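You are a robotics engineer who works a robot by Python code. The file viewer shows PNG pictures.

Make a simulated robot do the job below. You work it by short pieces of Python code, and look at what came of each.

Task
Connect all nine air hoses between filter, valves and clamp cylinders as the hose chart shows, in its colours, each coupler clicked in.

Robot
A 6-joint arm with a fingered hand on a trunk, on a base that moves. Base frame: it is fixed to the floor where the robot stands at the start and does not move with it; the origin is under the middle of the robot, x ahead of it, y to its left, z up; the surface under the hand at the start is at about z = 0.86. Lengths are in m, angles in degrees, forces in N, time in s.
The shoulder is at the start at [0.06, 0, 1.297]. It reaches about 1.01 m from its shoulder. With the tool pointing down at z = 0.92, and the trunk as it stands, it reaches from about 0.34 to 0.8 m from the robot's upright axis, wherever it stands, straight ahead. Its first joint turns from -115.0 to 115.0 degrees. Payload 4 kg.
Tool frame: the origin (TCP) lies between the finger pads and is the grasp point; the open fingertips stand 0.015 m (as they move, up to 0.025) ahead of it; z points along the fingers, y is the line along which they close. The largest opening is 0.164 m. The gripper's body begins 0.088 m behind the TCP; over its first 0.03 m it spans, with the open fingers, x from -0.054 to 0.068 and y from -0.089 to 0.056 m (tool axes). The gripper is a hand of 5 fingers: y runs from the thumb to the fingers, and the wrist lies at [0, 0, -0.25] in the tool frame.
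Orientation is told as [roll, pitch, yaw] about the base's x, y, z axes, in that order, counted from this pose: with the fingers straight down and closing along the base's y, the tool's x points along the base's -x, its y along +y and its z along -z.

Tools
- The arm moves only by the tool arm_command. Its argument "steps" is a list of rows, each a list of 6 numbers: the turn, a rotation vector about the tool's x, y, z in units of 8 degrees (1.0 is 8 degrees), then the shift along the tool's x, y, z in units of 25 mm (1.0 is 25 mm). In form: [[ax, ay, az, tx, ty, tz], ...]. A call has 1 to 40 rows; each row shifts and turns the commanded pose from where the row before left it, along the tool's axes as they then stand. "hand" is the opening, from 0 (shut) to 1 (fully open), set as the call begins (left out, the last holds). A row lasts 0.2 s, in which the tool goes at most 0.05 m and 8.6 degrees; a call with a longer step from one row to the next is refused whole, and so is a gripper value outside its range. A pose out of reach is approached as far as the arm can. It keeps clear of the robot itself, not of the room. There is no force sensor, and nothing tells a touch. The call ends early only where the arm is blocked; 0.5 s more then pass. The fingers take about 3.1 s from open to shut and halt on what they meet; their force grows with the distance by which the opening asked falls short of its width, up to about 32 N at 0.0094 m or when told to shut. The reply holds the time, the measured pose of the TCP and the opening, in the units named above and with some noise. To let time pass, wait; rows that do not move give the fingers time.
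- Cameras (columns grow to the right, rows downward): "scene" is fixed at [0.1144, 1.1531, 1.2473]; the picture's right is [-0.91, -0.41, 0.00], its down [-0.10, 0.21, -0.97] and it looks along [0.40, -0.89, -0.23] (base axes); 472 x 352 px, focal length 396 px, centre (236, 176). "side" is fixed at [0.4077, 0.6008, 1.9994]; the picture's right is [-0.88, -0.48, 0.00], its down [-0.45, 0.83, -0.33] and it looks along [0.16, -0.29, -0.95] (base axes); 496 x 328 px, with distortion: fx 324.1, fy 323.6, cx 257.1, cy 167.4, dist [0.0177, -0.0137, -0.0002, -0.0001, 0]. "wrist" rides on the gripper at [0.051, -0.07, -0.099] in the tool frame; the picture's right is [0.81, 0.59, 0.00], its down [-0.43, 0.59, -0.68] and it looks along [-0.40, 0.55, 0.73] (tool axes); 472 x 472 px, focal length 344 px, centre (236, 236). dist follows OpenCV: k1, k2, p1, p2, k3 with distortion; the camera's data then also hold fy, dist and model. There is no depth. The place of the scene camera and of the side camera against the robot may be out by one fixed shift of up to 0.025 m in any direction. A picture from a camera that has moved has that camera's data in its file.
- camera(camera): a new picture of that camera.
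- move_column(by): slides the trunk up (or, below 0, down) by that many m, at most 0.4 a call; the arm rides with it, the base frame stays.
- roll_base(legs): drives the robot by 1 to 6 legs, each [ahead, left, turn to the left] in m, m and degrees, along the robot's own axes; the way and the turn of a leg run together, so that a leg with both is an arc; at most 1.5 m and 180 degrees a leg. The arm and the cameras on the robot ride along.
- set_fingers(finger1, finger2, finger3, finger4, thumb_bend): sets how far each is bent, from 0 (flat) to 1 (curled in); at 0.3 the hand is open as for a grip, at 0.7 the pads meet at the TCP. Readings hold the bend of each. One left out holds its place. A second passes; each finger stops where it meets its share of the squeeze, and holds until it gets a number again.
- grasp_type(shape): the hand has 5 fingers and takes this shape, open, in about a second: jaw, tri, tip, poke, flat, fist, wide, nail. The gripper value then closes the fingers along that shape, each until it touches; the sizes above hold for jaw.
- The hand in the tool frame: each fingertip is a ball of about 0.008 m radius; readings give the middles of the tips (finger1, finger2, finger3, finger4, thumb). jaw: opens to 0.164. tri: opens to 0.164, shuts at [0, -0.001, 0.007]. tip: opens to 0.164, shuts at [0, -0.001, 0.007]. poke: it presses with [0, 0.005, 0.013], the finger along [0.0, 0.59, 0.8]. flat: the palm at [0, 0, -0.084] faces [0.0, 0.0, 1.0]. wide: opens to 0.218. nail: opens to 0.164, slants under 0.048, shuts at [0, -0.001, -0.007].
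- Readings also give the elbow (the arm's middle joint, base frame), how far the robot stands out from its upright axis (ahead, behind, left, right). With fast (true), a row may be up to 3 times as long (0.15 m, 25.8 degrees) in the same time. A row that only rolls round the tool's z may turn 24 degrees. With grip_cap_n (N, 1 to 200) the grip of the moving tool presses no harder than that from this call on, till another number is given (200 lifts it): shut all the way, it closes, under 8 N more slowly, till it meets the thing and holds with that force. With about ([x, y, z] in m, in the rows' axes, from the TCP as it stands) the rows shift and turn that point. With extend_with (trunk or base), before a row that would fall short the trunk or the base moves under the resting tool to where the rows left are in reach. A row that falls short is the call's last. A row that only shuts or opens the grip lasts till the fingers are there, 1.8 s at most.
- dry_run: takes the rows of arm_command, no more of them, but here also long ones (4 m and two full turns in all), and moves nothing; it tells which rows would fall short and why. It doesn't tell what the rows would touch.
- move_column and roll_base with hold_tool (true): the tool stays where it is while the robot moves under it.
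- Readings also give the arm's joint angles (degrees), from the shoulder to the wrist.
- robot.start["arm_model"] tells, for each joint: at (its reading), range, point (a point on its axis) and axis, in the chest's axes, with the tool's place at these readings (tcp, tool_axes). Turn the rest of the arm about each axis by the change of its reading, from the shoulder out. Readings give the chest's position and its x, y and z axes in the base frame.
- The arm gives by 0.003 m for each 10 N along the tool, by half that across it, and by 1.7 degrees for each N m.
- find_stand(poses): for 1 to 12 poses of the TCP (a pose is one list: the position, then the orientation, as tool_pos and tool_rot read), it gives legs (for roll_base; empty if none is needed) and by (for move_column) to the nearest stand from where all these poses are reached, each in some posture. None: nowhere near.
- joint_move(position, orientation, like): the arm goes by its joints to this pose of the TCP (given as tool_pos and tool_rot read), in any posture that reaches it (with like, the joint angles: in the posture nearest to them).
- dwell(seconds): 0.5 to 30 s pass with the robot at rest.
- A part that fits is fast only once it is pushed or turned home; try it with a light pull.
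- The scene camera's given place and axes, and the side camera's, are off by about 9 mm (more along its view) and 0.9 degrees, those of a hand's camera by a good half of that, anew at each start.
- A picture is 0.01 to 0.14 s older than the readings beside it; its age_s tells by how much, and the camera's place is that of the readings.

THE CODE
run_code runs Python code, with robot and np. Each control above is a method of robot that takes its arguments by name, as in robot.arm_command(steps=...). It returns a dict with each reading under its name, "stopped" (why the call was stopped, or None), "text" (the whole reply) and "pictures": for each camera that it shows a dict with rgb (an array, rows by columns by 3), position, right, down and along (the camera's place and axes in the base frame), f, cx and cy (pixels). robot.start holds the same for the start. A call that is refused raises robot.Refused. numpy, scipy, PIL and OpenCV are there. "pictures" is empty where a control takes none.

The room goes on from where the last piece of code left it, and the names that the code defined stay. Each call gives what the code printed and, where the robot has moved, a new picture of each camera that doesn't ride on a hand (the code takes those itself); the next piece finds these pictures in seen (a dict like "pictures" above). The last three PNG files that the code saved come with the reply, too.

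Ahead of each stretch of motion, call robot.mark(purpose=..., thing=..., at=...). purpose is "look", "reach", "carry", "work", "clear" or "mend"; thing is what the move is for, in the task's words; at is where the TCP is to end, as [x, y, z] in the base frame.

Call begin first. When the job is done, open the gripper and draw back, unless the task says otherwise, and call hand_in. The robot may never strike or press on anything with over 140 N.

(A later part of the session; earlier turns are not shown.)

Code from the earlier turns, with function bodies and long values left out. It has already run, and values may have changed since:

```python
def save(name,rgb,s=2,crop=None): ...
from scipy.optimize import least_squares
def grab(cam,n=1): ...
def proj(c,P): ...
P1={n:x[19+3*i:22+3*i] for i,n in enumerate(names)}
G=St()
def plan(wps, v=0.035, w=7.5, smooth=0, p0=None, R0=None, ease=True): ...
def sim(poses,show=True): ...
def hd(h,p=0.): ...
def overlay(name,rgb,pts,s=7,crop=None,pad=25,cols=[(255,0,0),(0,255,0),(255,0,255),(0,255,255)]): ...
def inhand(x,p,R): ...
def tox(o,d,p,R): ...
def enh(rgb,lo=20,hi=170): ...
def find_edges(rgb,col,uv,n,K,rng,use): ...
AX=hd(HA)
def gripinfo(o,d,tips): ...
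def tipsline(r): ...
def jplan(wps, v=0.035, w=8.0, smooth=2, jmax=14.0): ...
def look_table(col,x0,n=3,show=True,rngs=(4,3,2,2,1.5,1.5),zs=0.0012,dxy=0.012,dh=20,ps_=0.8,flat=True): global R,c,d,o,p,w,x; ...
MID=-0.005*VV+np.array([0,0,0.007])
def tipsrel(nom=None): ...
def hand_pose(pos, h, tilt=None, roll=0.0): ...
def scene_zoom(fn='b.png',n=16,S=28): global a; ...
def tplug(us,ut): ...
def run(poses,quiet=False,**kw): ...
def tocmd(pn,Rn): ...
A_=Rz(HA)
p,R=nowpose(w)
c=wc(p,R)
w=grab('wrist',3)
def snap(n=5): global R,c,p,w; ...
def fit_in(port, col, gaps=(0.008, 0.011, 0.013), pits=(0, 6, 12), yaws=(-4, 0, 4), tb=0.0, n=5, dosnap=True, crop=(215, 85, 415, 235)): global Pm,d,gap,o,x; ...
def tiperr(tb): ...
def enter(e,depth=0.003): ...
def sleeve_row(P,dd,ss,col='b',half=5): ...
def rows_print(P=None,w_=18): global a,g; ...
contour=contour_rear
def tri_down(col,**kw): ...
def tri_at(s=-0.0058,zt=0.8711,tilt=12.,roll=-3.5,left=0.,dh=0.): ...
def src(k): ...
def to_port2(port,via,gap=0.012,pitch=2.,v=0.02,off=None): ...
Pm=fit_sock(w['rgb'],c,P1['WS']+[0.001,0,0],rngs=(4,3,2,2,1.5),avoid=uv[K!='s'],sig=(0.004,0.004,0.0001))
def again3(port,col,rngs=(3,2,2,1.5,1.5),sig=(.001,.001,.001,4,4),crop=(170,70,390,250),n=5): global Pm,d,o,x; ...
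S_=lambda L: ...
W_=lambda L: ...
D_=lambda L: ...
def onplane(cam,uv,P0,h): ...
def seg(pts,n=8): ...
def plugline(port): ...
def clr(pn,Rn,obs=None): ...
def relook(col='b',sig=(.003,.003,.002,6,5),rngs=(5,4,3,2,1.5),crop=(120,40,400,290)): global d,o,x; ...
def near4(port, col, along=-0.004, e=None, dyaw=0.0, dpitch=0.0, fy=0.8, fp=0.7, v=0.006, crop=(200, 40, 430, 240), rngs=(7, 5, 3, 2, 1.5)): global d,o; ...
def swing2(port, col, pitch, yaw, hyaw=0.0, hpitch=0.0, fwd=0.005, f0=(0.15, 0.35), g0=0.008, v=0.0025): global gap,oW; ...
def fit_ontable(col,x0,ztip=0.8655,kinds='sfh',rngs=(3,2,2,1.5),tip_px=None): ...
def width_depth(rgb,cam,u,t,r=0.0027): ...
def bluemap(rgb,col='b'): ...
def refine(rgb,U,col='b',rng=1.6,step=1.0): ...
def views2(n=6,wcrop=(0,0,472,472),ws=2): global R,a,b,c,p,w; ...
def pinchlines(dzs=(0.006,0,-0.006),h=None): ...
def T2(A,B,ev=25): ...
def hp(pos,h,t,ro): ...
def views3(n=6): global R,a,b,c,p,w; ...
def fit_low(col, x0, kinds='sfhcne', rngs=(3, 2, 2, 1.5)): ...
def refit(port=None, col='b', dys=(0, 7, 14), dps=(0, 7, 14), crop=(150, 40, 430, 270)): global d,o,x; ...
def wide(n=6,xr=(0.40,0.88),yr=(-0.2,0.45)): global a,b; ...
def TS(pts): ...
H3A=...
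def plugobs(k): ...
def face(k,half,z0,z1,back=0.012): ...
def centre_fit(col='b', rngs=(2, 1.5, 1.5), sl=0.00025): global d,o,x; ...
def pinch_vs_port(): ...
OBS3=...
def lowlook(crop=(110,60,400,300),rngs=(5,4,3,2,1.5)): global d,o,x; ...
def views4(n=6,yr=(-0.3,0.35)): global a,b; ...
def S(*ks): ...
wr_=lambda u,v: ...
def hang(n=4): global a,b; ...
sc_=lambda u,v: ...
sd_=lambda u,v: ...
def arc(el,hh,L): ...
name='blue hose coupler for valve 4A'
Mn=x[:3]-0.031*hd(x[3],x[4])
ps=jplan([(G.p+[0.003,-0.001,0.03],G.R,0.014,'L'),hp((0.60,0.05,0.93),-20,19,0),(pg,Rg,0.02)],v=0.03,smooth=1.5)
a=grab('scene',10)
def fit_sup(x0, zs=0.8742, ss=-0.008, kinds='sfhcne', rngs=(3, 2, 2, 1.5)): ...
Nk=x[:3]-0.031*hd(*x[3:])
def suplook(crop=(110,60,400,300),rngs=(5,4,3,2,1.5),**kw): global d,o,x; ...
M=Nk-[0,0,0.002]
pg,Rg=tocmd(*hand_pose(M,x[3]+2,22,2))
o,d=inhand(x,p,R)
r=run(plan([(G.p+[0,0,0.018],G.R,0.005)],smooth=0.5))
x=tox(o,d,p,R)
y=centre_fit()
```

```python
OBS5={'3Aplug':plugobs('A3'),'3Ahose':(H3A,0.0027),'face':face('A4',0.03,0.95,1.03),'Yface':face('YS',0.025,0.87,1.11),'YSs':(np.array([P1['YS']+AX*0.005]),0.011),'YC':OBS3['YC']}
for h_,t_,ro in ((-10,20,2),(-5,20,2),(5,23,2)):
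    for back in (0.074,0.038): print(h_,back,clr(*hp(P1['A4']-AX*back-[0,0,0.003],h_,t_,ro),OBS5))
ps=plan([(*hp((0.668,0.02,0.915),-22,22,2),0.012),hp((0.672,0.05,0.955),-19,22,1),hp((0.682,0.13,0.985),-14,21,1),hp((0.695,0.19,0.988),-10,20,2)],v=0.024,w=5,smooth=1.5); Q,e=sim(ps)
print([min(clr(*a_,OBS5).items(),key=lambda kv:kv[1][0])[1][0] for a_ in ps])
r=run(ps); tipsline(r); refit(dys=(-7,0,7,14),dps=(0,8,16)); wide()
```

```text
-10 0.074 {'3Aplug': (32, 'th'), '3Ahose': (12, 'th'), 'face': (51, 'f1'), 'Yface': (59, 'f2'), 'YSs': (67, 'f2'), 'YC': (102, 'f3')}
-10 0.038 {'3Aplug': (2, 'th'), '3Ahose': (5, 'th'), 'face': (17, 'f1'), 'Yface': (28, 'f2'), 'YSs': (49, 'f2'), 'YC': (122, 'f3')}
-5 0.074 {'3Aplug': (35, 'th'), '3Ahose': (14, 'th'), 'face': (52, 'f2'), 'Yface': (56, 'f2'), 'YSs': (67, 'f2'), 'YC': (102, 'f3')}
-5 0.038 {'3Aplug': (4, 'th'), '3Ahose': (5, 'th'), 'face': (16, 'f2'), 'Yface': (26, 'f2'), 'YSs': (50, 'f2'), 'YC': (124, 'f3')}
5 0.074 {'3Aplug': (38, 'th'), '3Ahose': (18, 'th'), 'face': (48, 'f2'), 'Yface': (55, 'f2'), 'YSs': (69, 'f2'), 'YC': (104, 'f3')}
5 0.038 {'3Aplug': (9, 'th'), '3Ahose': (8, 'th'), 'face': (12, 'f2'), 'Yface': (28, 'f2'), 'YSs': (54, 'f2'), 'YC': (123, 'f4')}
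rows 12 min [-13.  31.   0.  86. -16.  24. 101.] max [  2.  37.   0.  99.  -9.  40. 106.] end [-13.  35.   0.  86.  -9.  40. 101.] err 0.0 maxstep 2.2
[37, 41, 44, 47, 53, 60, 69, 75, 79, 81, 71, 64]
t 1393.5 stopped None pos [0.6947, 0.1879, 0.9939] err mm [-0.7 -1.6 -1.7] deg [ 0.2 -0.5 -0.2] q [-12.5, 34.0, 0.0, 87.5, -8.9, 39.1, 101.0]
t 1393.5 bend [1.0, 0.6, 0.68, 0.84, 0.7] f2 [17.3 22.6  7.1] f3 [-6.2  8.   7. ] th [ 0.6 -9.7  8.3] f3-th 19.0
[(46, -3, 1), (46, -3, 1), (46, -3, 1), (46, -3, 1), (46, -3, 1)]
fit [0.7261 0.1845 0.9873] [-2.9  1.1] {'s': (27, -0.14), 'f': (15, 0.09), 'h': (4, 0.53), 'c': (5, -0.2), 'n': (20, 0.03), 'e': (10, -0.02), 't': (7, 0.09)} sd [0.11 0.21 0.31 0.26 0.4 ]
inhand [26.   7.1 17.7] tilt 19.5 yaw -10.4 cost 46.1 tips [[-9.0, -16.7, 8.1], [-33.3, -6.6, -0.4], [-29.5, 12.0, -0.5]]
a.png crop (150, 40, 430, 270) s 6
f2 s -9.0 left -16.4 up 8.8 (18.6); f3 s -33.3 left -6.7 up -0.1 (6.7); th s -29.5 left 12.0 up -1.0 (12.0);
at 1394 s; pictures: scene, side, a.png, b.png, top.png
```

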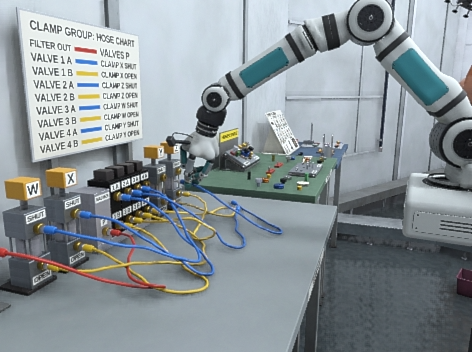

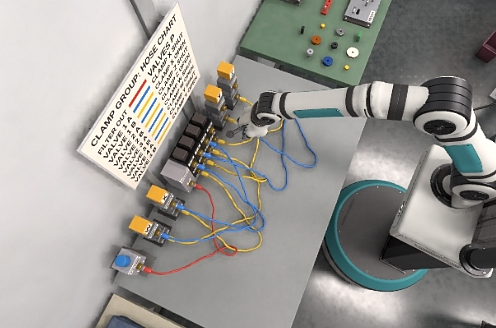

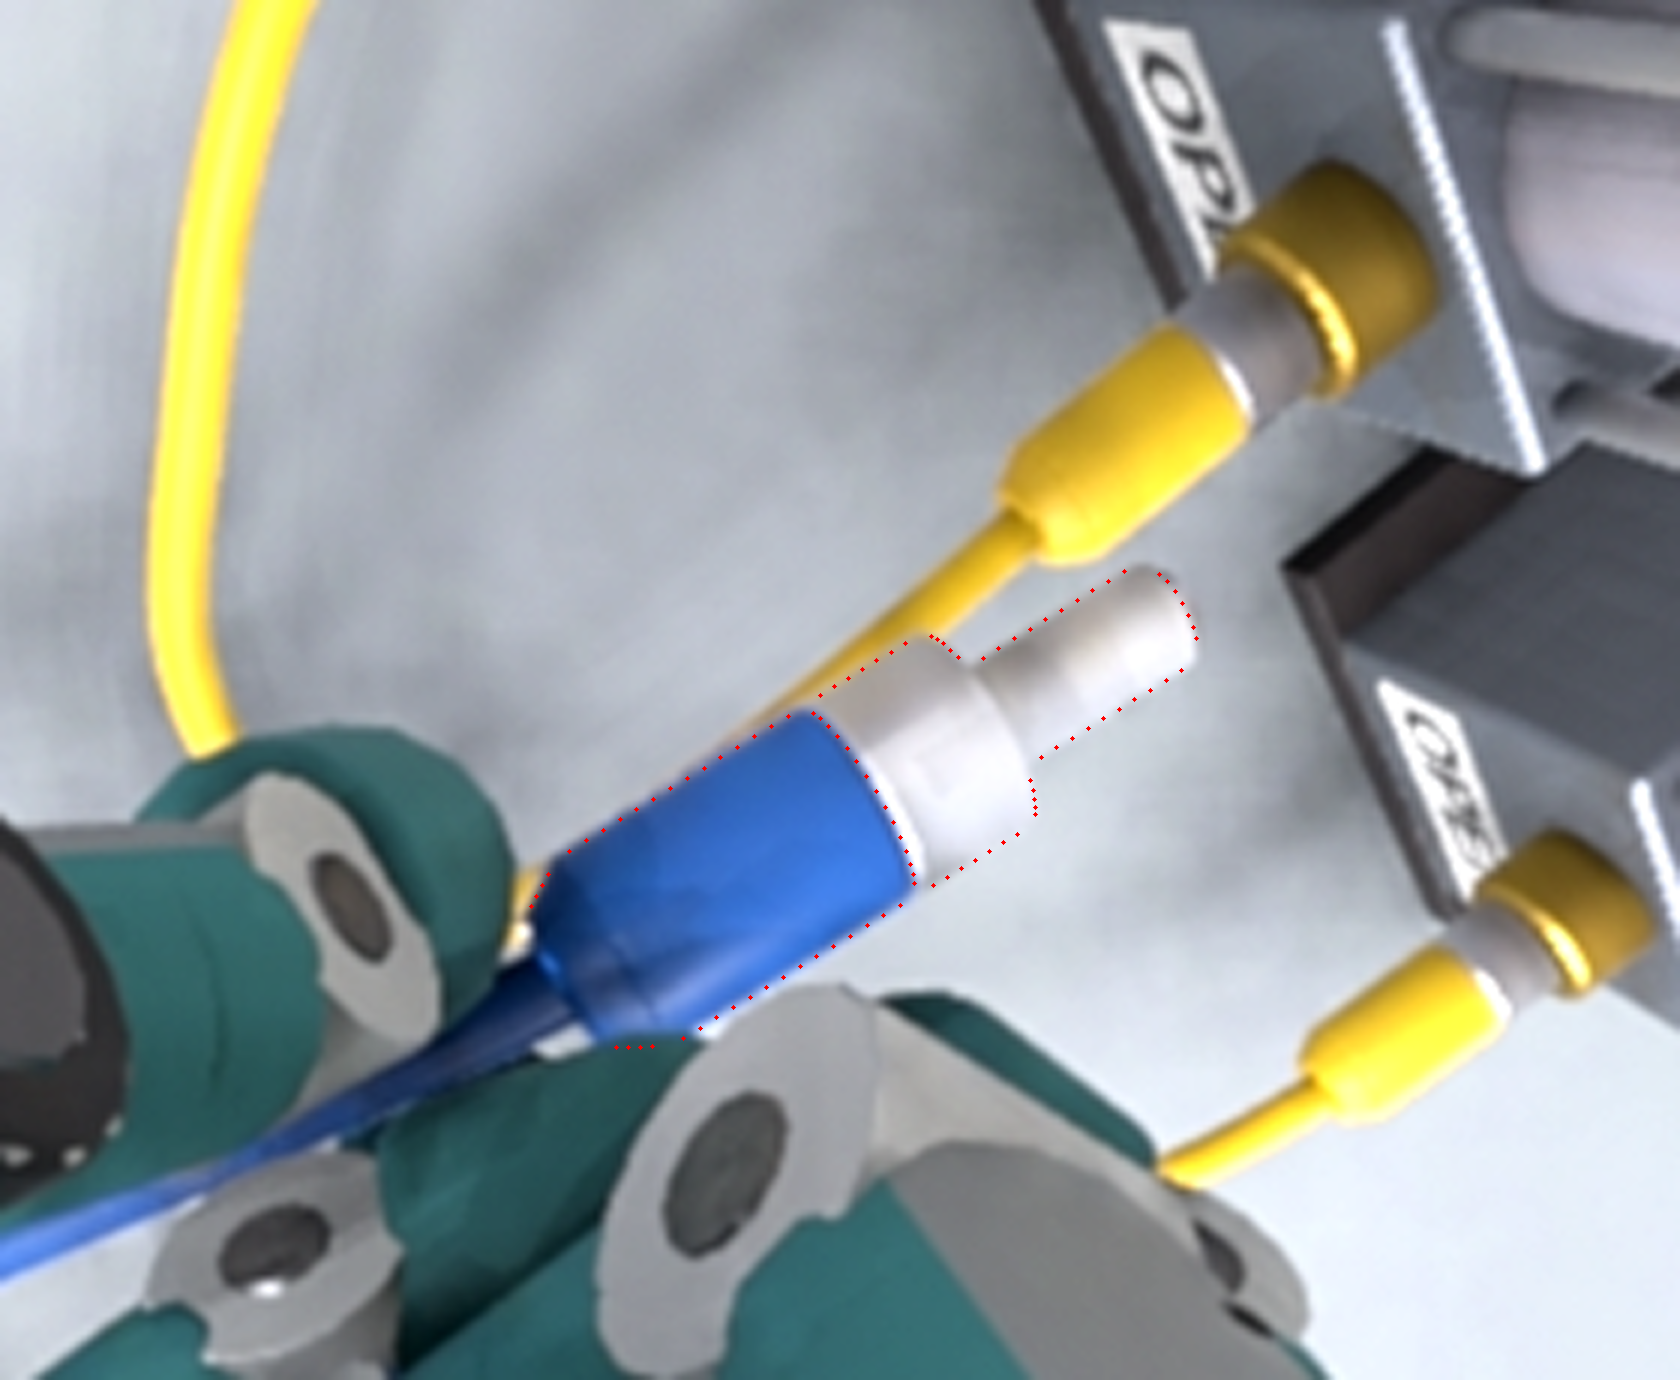

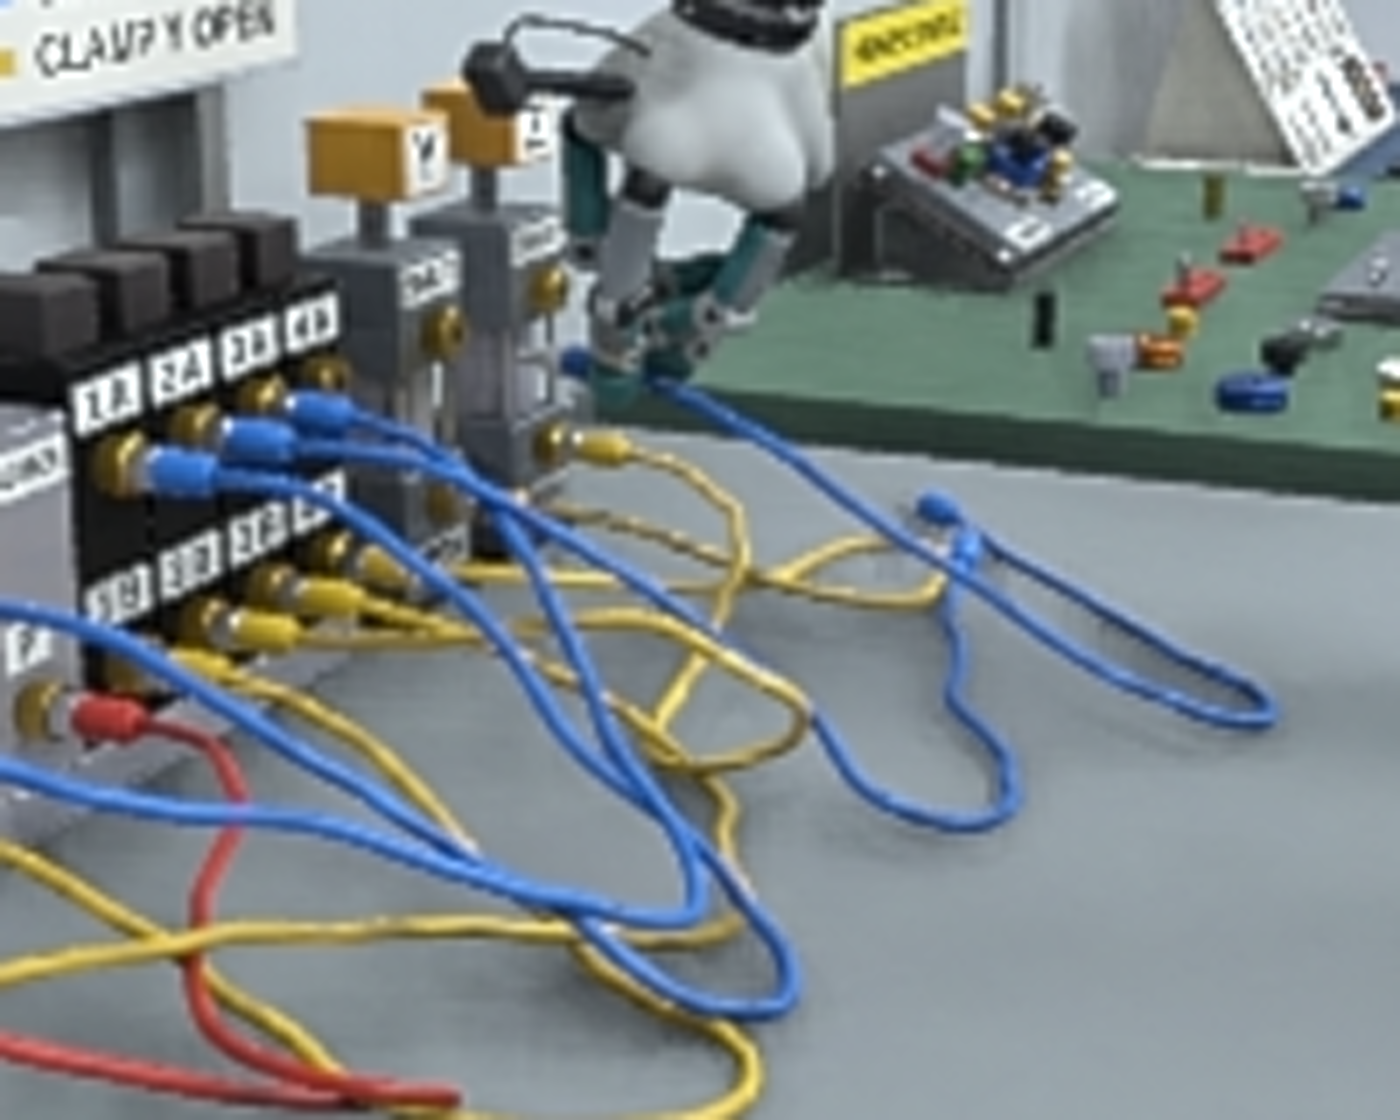

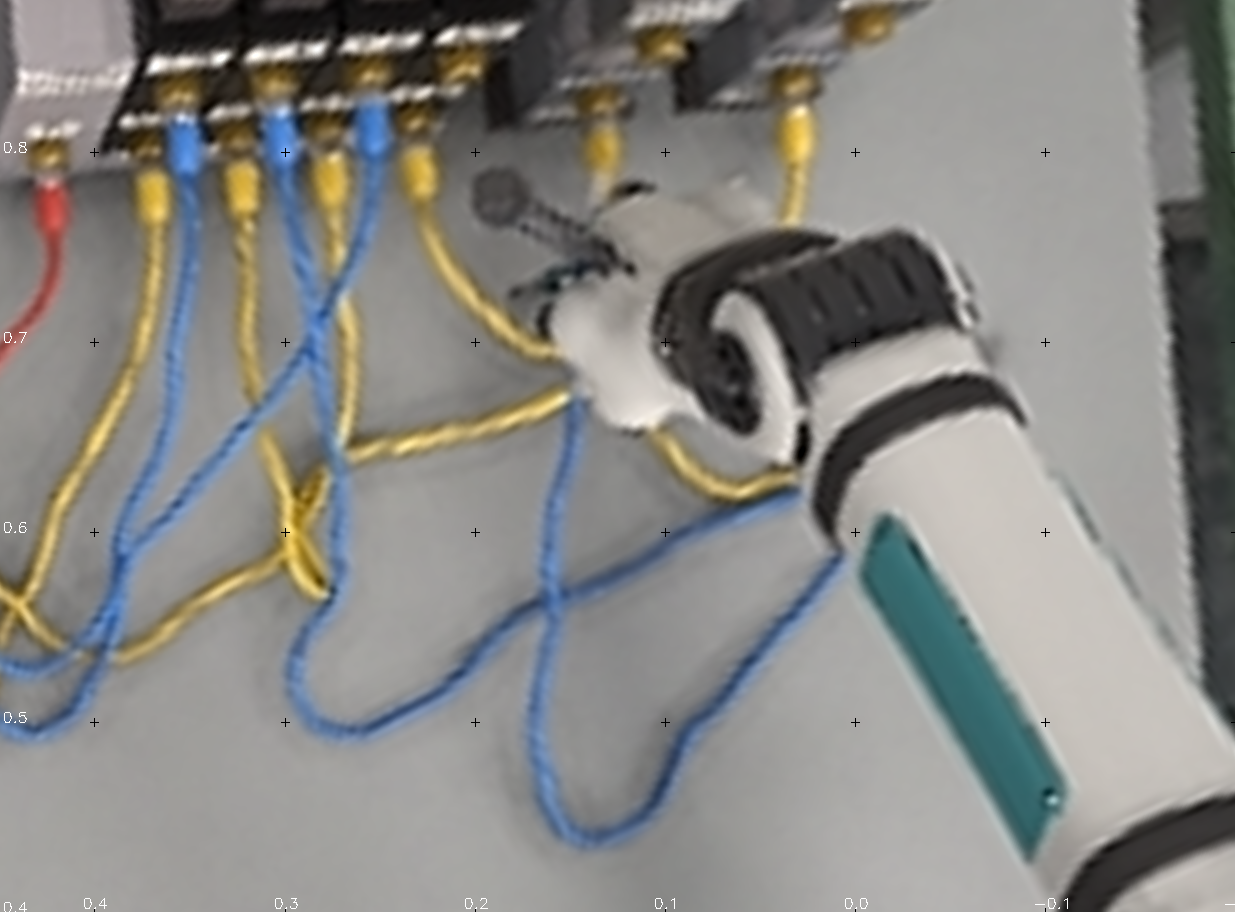

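```python
end=P1['A4']-AX*0.074+[0,-0.001,-0.003]-np.array([0.0,-0.0012,0.0])
ps=plan([hp(end,-3,20,2)],v=0.012,w=4,smooth=1.3); Q,e=sim(ps)
r=run(ps); tipsline(r)
refit('A4',dys=(-4,3,10),dps=(-5,3,10)); y=centre_fit(); print(Pm.round(4),((Pm-P1['A4'])*1e3).round(1)); tiperr(0)
```

```text
rows 6 min [-16.  35.   0.  77.  -9.  40.  95.] max [-13.  41.   0.  86.  -7.  43. 101.] end [-16.  41.   0.  77.  -7.  43.  95.] err 0.0 maxstep 2.0
t 1395.1 stopped None pos [0.7216, 0.2369, 0.9892] err mm [-1.5 -0.8 -0.1] deg [ 0.4 -0.1  0.1] q [-15.2, 40.1, 0.0, 78.1, -5.8, 42.0, 94.2]
t 1395.1 bend [1.0, 0.6, 0.68, 0.84, 0.7] f2 [17.3 22.6  7.1] f3 [-6.2  8.   7. ] th [ 0.6 -9.7  8.3] f3-th 19.0
[(52, 5, 2), (52, 5, 2), (52, 5, 2), (52, 5, 2), (52, 5, 2)]
fit [0.753  0.2393 0.984 ] [4.7 1.8] {'s': (27, 0.04), 'f': (15, 0.02), 'h': (0, None), 'c': (13, -0.12), 'n': (20, -0.25), 'e': (9, 0.2), 't': (7, 0.36)} sd [0.15 0.22 0.34 0.31 0.47]
inhand [26.4  6.  15.9] tilt 18.5 yaw -10.1 cost 52.0 tips [[-8.5, -17.9, 6.5], [-32.9, -7.6, -1.6], [-29.1, 11.0, -1.7]]
sock [0.7957 0.246  0.9849] d [-0.2  0.3  0.2] {'o': (9, 0.14), 'r': (10, -0.25), 'd': (24, 0.14)} sd [0.1  0.08 0.13]
tip-sock along,left,up mm [-19.2  -2.9  -0.1] yaw -0.8 pitch 1.8
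vs map [-0.6  0.9  0.2]
a.png crop (150, 40, 430, 270) s 6
f2 s -8.5 left -17.6 up 7.2 (19.0); f3 s -32.9 left -7.7 up -1.3 (7.8); th s -29.1 left 10.9 up -2.2 (11.1); 
centred [0.7525 0.2399 0.985  3.6427 0.2581] f2 s -8.0 left -18.4 up 6.1 (19.4); f3 s -32.3 left -9.0 up -3.0 (9.5); th s -28.8 left 9.6 up -3.9 (10.4); 
[0.7957 0.246  0.9849] [-0.6  0.9  0.2]
tip err with tb [-18.6  -2.9  -0.1]
at 1395 s; pictures: scene, side, a.png
```

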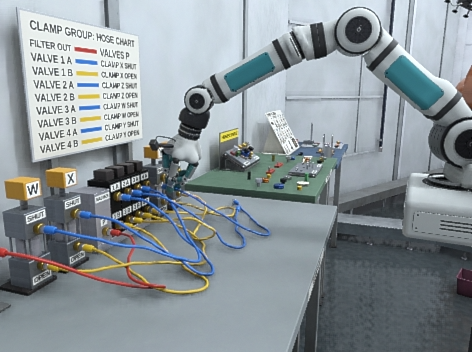

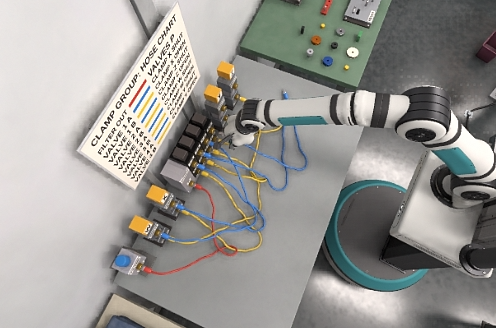

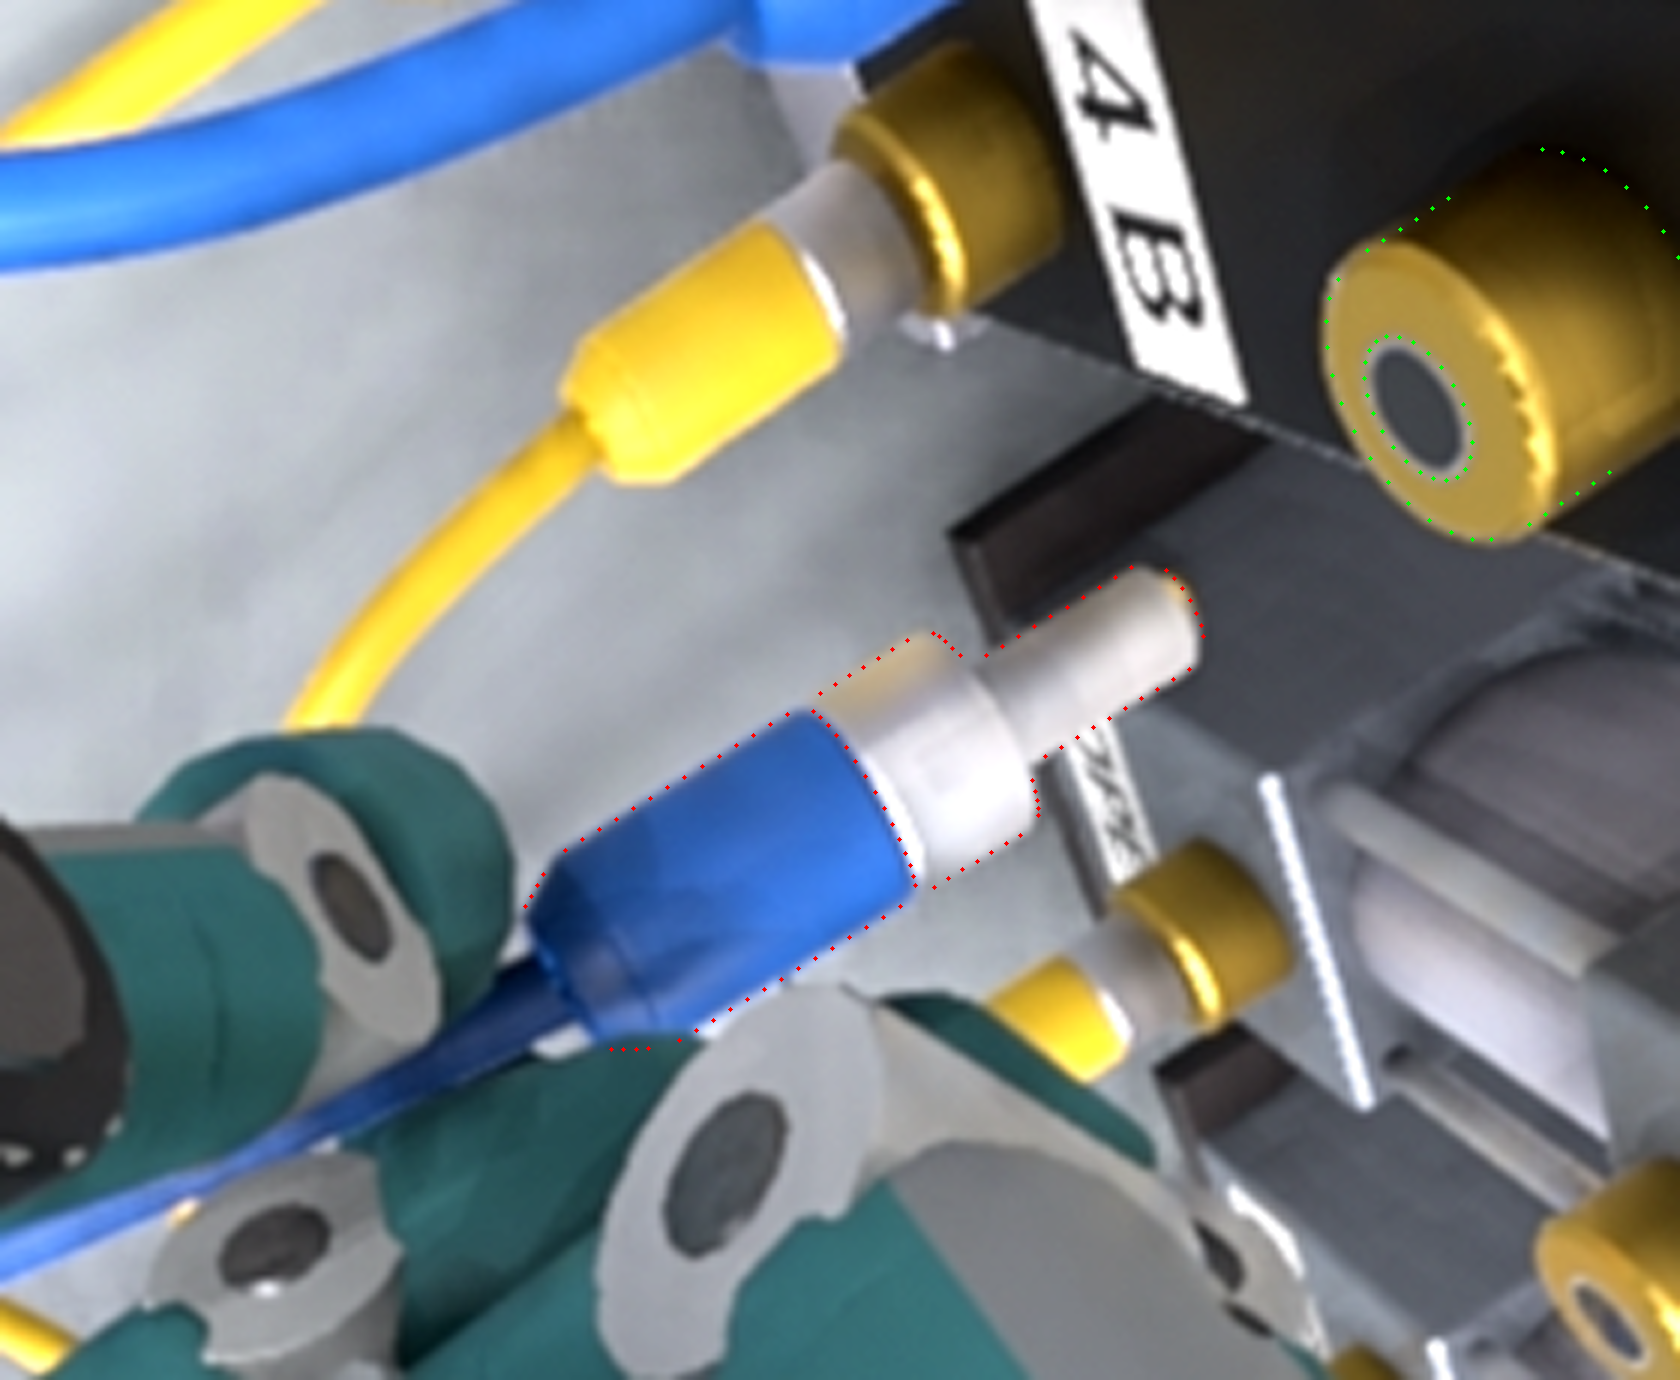

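```python
P1['A4']=Pm.copy(); e=tiperr(0.0)
e=near4('A4','b',along=-0.0045,e=e,dyaw=1,dpitch=-1,fy=0.85,fp=0.65,v=0.005,crop=(200,50,430,250),rngs=(5,4,3,2,1.5)); gripinfo(o,d,G.last['fingertips']); y=centre_fit(); rows_print(w_=22); tiperr(0.0019)
```

```text
tip err with tb [-18.6  -2.9  -0.1]
t 1396.5 stopped None pos [0.736, 0.2397, 0.9897] err mm [-1.1 -1.4 -0.3] deg [ 0.  -0.1  0.2] q [-15.1, 43.0, 0.0, 72.8, -5.2, 45.3, 92.4]
t 1396.5 bend [1.0, 0.6, 0.68, 0.84, 0.7] f2 [17.3 22.6  7.1] f3 [-6.2  8.   7. ] th [ 0.6 -9.7  8.3] f3-th 19.0
fit [0.7669 0.2412 0.9832] [ 4. -1.] {'s': (27, 0.11), 'f': (15, 0.17), 'h': (0, None), 'c': (13, -0.41), 'n': (20, -0.42), 'e': (10, -0.35), 't': (7, 0.16)} sd [0.16 0.25 0.38 0.28 0.41]
inhand [26.2  6.3 15.9] tilt 20.2 yaw -11.8 cost 49.8 tips [[-8.1, -17.8, 6.4], [-32.5, -8.3, -2.4], [-29.2, 10.4, -2.6]]
sock [0.7957 0.2454 0.9849] d [-0.3  0.   0.1] {'o': (11, -0.15), 'r': (14, -0.38), 'd': (24, -0.07)} sd [0.08 0.09 0.13]
tip-sock along,left,up mm [-5.2 -2.  -2.1] yaw -1.5 pitch -1.0
vs map [ 0.1 -0.6  0.1]
a.png crop (200, 50, 430, 250) s 6
hand [-1.8 19.1  2. ]
tip err with tb [-4.6 -2.1 -2.1]
f2 s -8.1 left -17.5 up 7.1 (18.9); f3 s -32.5 left -8.4 up -2.1 (8.6); th s -29.2 left 10.3 up -3.0 (10.7); 
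centred [ 0.7666  0.2417  0.984   3.5385 -1.6553] f2 s -7.7 left -18.2 up 6.3 (19.2); f3 s -32.1 left -9.3 up -3.3 (9.8); th s -28.9 left 9.5 up -4.1 (10.3); 
socket [148.75 184.45] axis [(0.024, [150.76, 185.19]), (0.016, [153.22, 185.41]), (0.005, [156.62, 185.72]), (-0.019, [164.11, 186.4])]
     [144 145 146 147 148 149 150 151 152 153 154 155 156 157 158 159 160 161 162 163 164 165]
179 [ 69  47  36  19  48  50  49  50  50  49  49  49  50  88  86  87  56  32  49  96 112 114]
180 [19 28 35 29 50 47 47 51 50 49 48 45 49 87 85 87 56 30 39 77 74 75]
181 [48 49 56 65 70 59 46 47 49 50 49 45 48 86 85 86 55 26 29 79 81 79]
182 [43 44 65 70 67 69 48 46 47 49 46 46 48 82 84 83 54 25 47 77 80 78]
183 [ 37  48 104  73  43  55  51  46  43  39  51  74  76  82  75  70  52  38  85  78  78  77]
184 [ 31  42  97  69  26  43  55  61  51  48 100 125 127 112  72  69  57  57  99  91  83  77]
185 [ 48  49  79  62  33  51  89  93  90  87 110 109 111  67  49  53  49  54  91 105 104  97]
186 [108 100  97  90  84  75  71  68  66  71 101 105 100  55  48  52  43  43  50  51  62  86]
187 [105 109 113 118 123 126  74  51  43  54 100 105  99  59  56  57  44  46  49  45  54  57]
188 [ 93  97 103 117 122 119  89  67  60  64  96 118 122  75  67  72  67  59  54  46  48  57]
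189 [ 82  84  89  94 103  91  80  90  85  72  65  67  88 110 113 125 117  89  52  48  49  54]
190 [ 57  64  76  79  84  75  60  65  69  74  84  85  86 118 123 134 141 132  59  42  46  49]
tip err with tb [-4.3 -3.1 -3.7]
at 1397 s; pictures: scene, side, a.png, b.png
```

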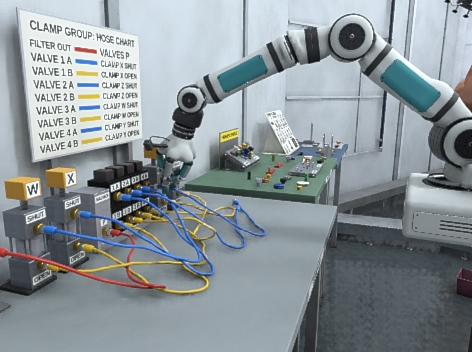

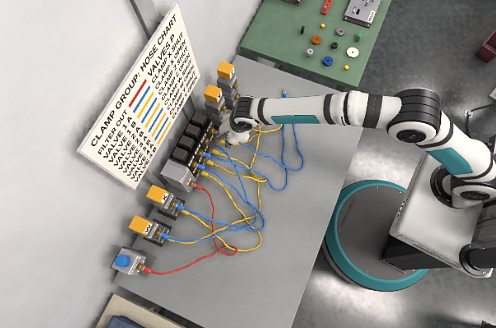

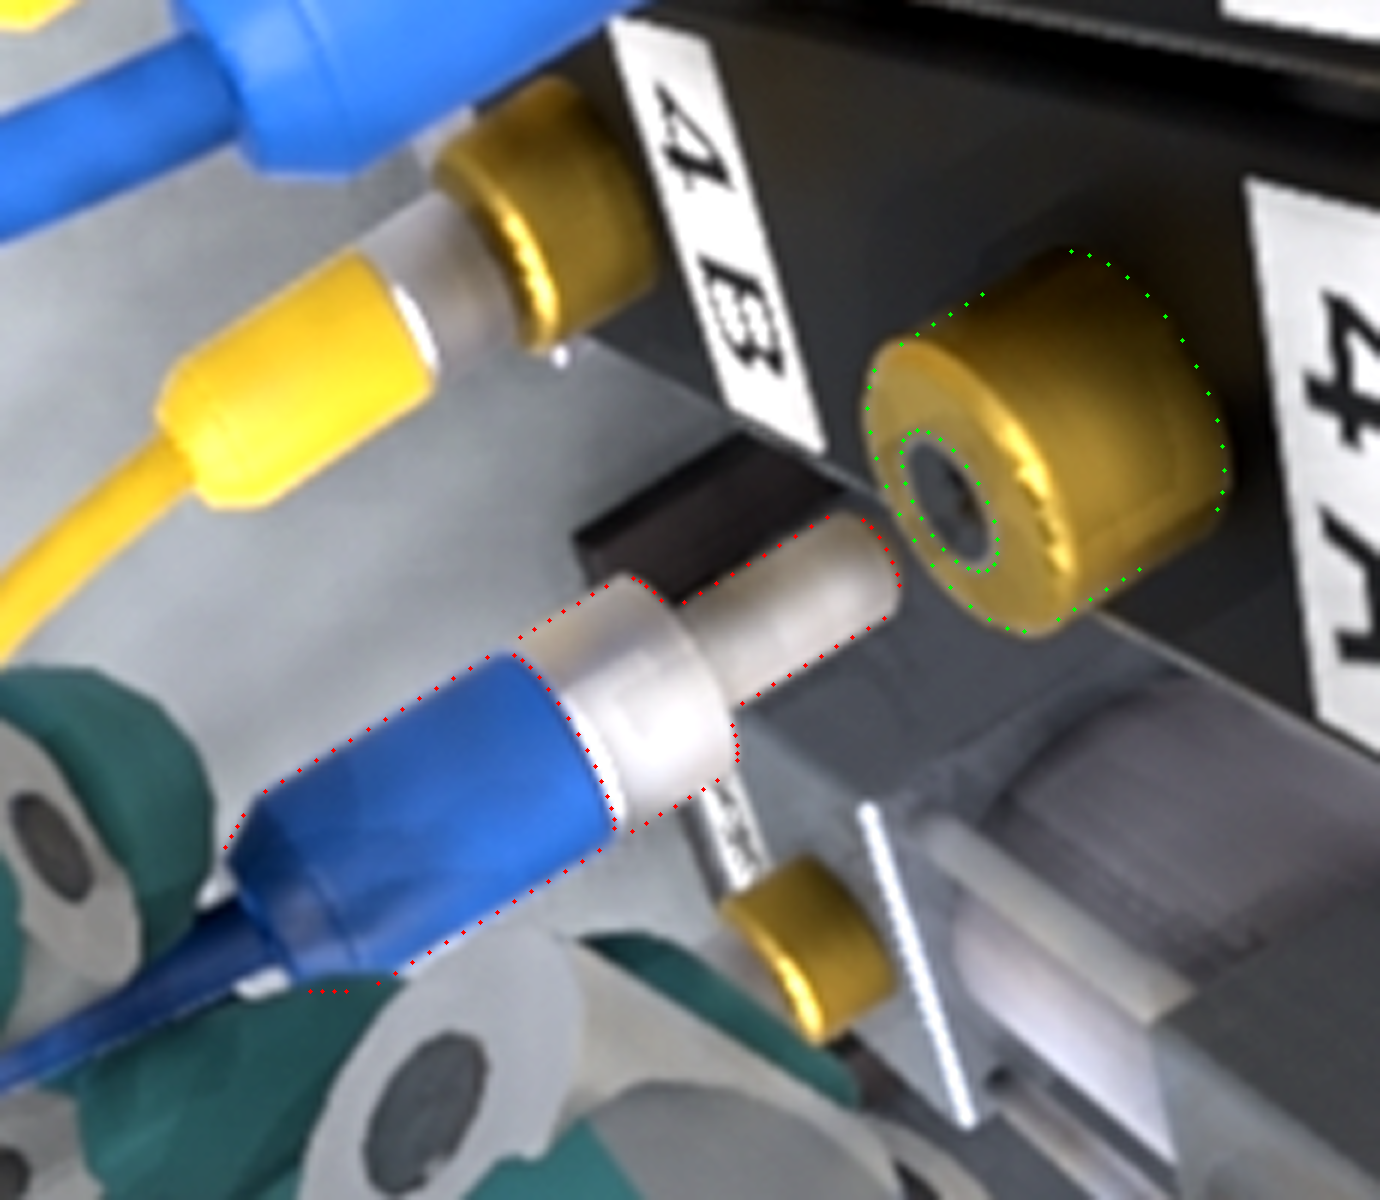

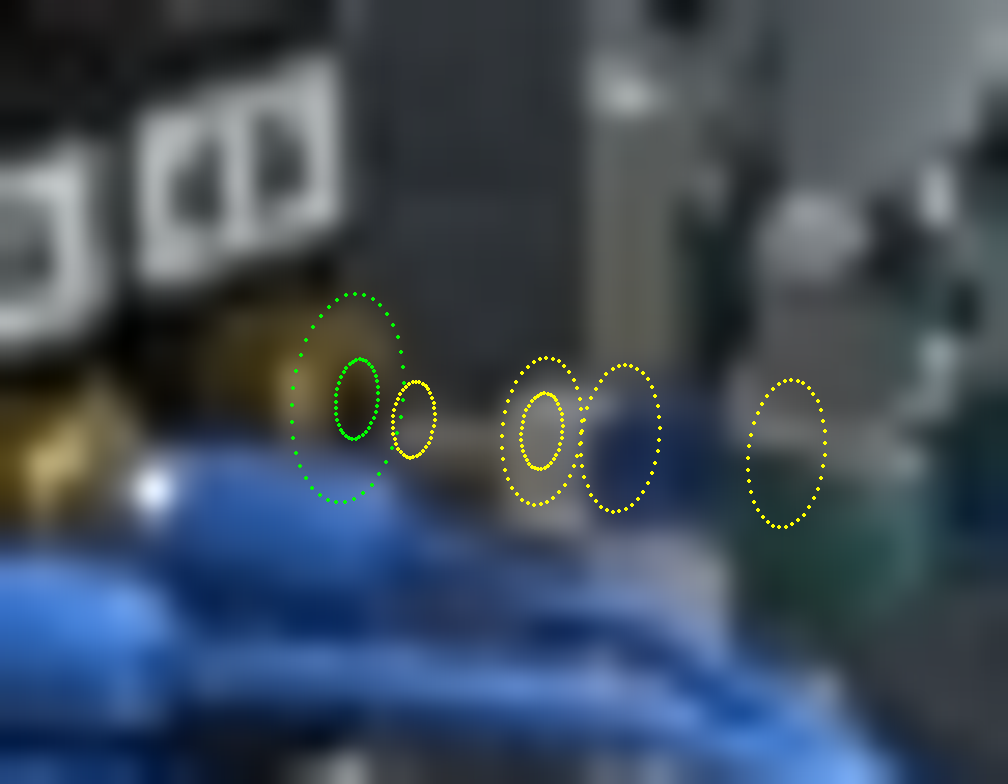

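```python
e=tiperr(0.0019)
r=run(plan([(G.p+A_@(np.array([-0.0028,0,0])-e),G.R)],v=0.0022,smooth=0.3)); tipsline(r)
again3('A4','b',crop=(200,50,430,250),rngs=(4,3,2,1.5),sig=(.002,.002,.002,4,4)); scene_zoom(); rows_print(w_=22); tiperr(0.); e=tiperr(0.0019)
```

```text
tip err with tb [-4.3 -3.1 -3.7]
t 1397.5 stopped None pos [0.7374, 0.2435, 0.9941] err mm [-0.8 -0.9  0.5] deg [ 0.1 -0.1  0.2] q [-15.4, 43.2, 0.0, 71.9, -5.3, 46.0, 92.7]
t 1397.5 bend [1.0, 0.6, 0.68, 0.84, 0.7] f2 [17.3 22.6  7.1] f3 [-6.2  8.   7. ] th [ 0.6 -9.7  8.3] f3-th 19.0
fit [0.7681 0.2456 0.9875] [ 4.2 -0.9] {'s': (27, 0.08), 'f': (15, 0.22), 'h': (0, None), 'c': (13, -0.31), 'n': (20, -0.48), 'e': (10, -0.3), 't': (7, 0.49)} sd [0.16 0.25 0.39 0.3  0.44]
inhand [26.3  6.  15.6] tilt 20.2 yaw -11.6 cost 56.3 tips [[-8.1, -18.0, 6.1], [-32.5, -8.5, -2.8], [-29.1, 10.2, -2.9]]
sock [0.7954 0.2455 0.9849] d [-0.2 -0.   0.1] {'o': (10, -0.17), 'r': (9, -0.13), 'd': (18, -0.13)} sd [0.08 0.09 0.13]
tip-sock along,left,up mm [-3.2  2.1  2.2] yaw -1.3 pitch -0.9
vs map [-0.3 -0.4  0.1]
a.png crop (200, 50, 430, 250) s 6
socket [148.83 184.48] axis [(0.024, [149.38, 183.99]), (0.016, [151.85, 184.21]), (0.005, [155.27, 184.52]), (-0.019, [162.81, 185.2])]
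     [144 145 146 147 148 149 150 151 152 153 154 155 156 157 158 159 160 161 162 163 164 165]
179 [64 43 33 17 47 50 49 51 50 50 49 47 51 90 91 41 25 60 81 77 84 50]
180 [19 27 35 28 50 48 47 51 50 48 46 45 49 89 93 40 23 59 82 74 80 80]
181 [49 50 57 65 68 58 45 48 47 47 48 47 52 90 93 41 28 77 82 78 79 79]
182 [ 43  44  62  69  65  64  47  44  46  71  79  78  75  97 100  70  51  96  82  70  76  75]
183 [ 38  45  92  69  39  59  59  53  62 101 109 116  91  93  97  92  95 108  93  81  77  77]
184 [ 32  38  85  62  26  51  54  53  61  87  90  75  66  70  73  69  72  92  95 101  95  93]
185 [ 48  47  71  59  31  41  44  49  60  71  76  60  49  51  47  45  60  54  52  59  77 102]
186 [107  99  92  86  76  72  48  50  60  72  74  66  47  42  32  32  56  49  51  58  61  70]
187 [101 103 105 110 114 111  65  52  56  80  80  77  57  61  53  58  66  50  51  55  65  72]
188 [ 89  92  97 107 112 110  91  69  65  79  70  54  84 124 114 131 111  60  52  50  52  63]
189 [ 78  81  86  90  99  91  82  93  93  90  75  54  84 127 119 139 124  66  52  57  55  61]
190 [ 56  62  75  78  82  74  60  65  70  75  85  85  96 131 124 140 148 104  54  57  59  63]
tip err with tb [-2.7  2.1  2.2]
tip err with tb [-2.3  1.1  0.6]
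at 1398 s; pictures: scene, side, a.png, b.png
```

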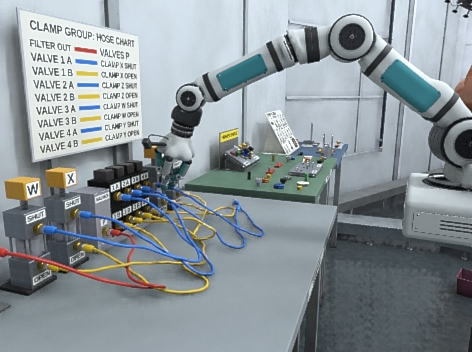

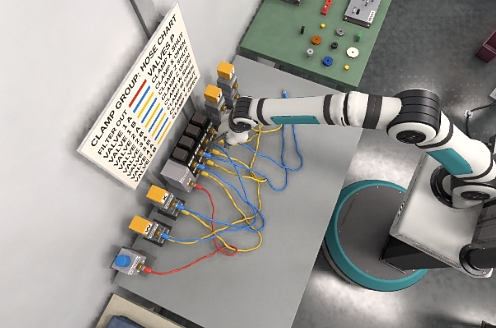

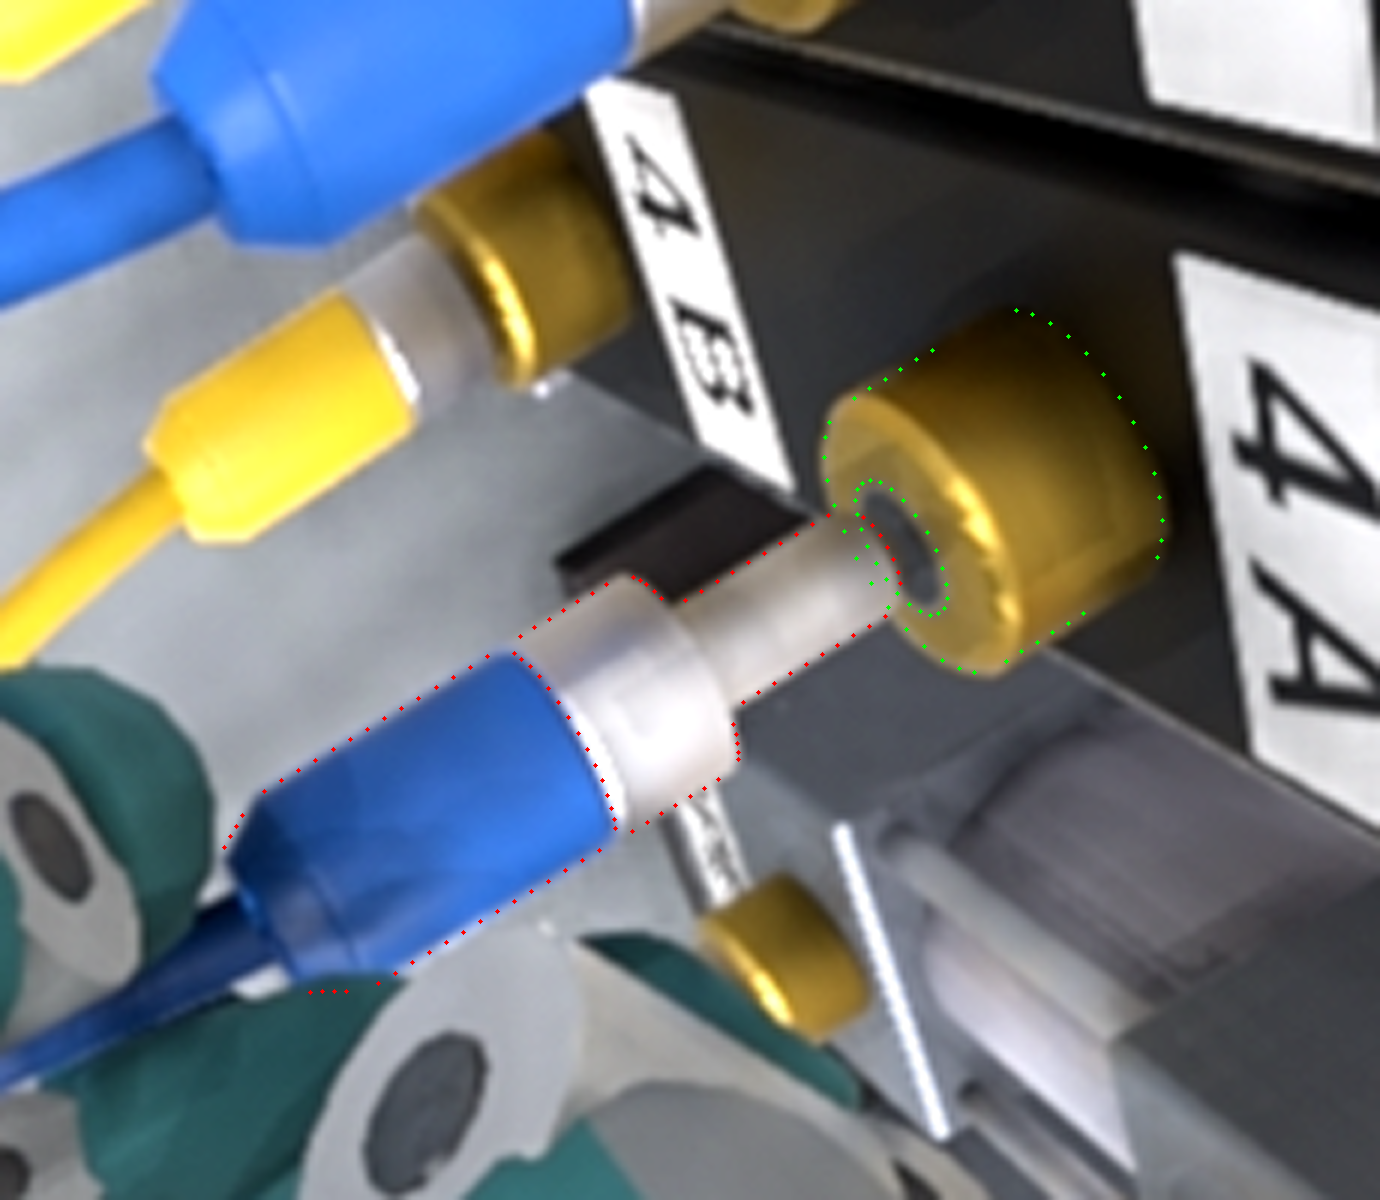

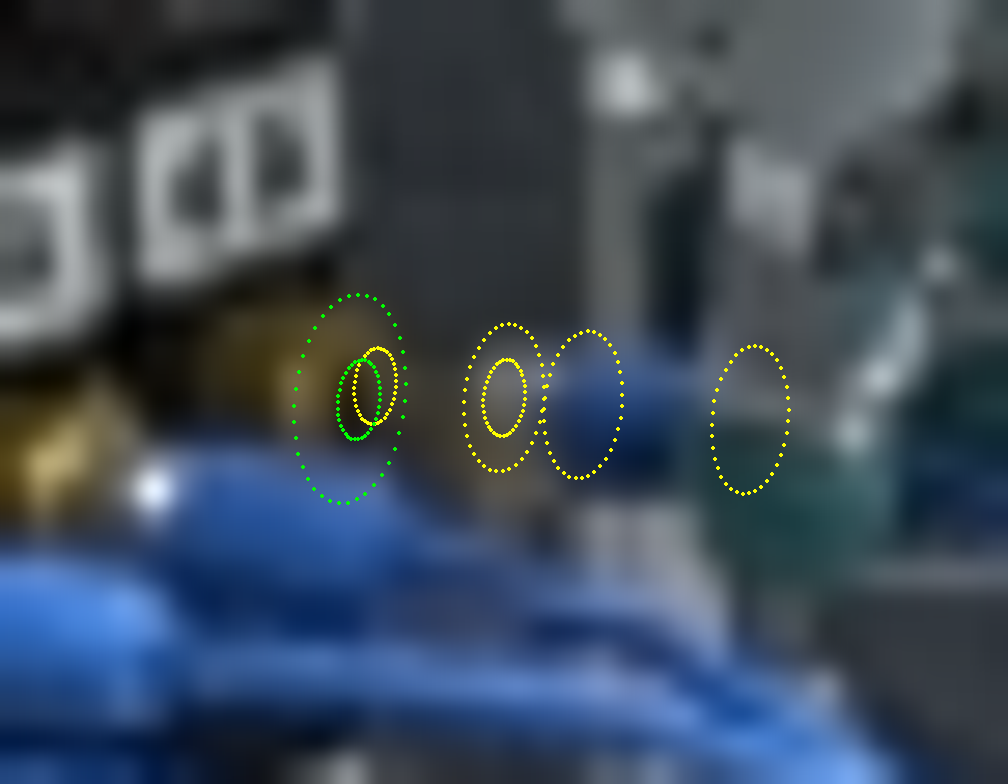

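```python
e=np.array([-0.0023,0.0008,0.0005]); enter(e,0.0038)
fit_in('A4','b',gaps=(0.012,),pits=(0,5),yaws=(-2,2),tb=0.0018,crop=(190,70,420,250)); print(tipsrel().round(1).tolist(), ((p-G.p)*1e3).round(1)); pinch_vs_port(); scene_zoom()
```

```text
t 1399.0 stopped None pos [0.7432, 0.2421, 0.9937] err mm [-1.2 -2.1  0.6] deg [ 0.1 -0.1  0.2] q [-15.2, 44.2, 0.0, 70.2, -5.2, 46.7, 92.4]
t 1399.0 bend [1.0, 0.6, 0.68, 0.84, 0.7] f2 [17.3 22.6  7.1] f3 [-6.2  8.   7. ] th [ 0.6 -9.7  8.3] f3-th 19.0
IN A4 gap 12.1 yaw -0.8 pitch -0.4 cost 25.1 inhand [25.9  7.2 17.6]
f2 s -8.7 left -16.4 up 8.7 (18.6); f3 s -33.1 left -7.0 up -0.3 (7.0); th s -29.6 left 11.7 up -1.2 (11.7); 
a.png crop (190, 70, 420, 250) s 5
[[-8.7, -16.8, 8.1], [-33.1, -7.0, -0.5], [-29.6, 11.7, -0.7]] [-1.  -1.1  0.1]
tips vs port: f3 [-54.3  -5.8   0.5] th [-50.6  12.8   0.2] mid [-52.5   3.5   0.4]
at 1399 s; pictures: scene, side, a.png, b.png
```

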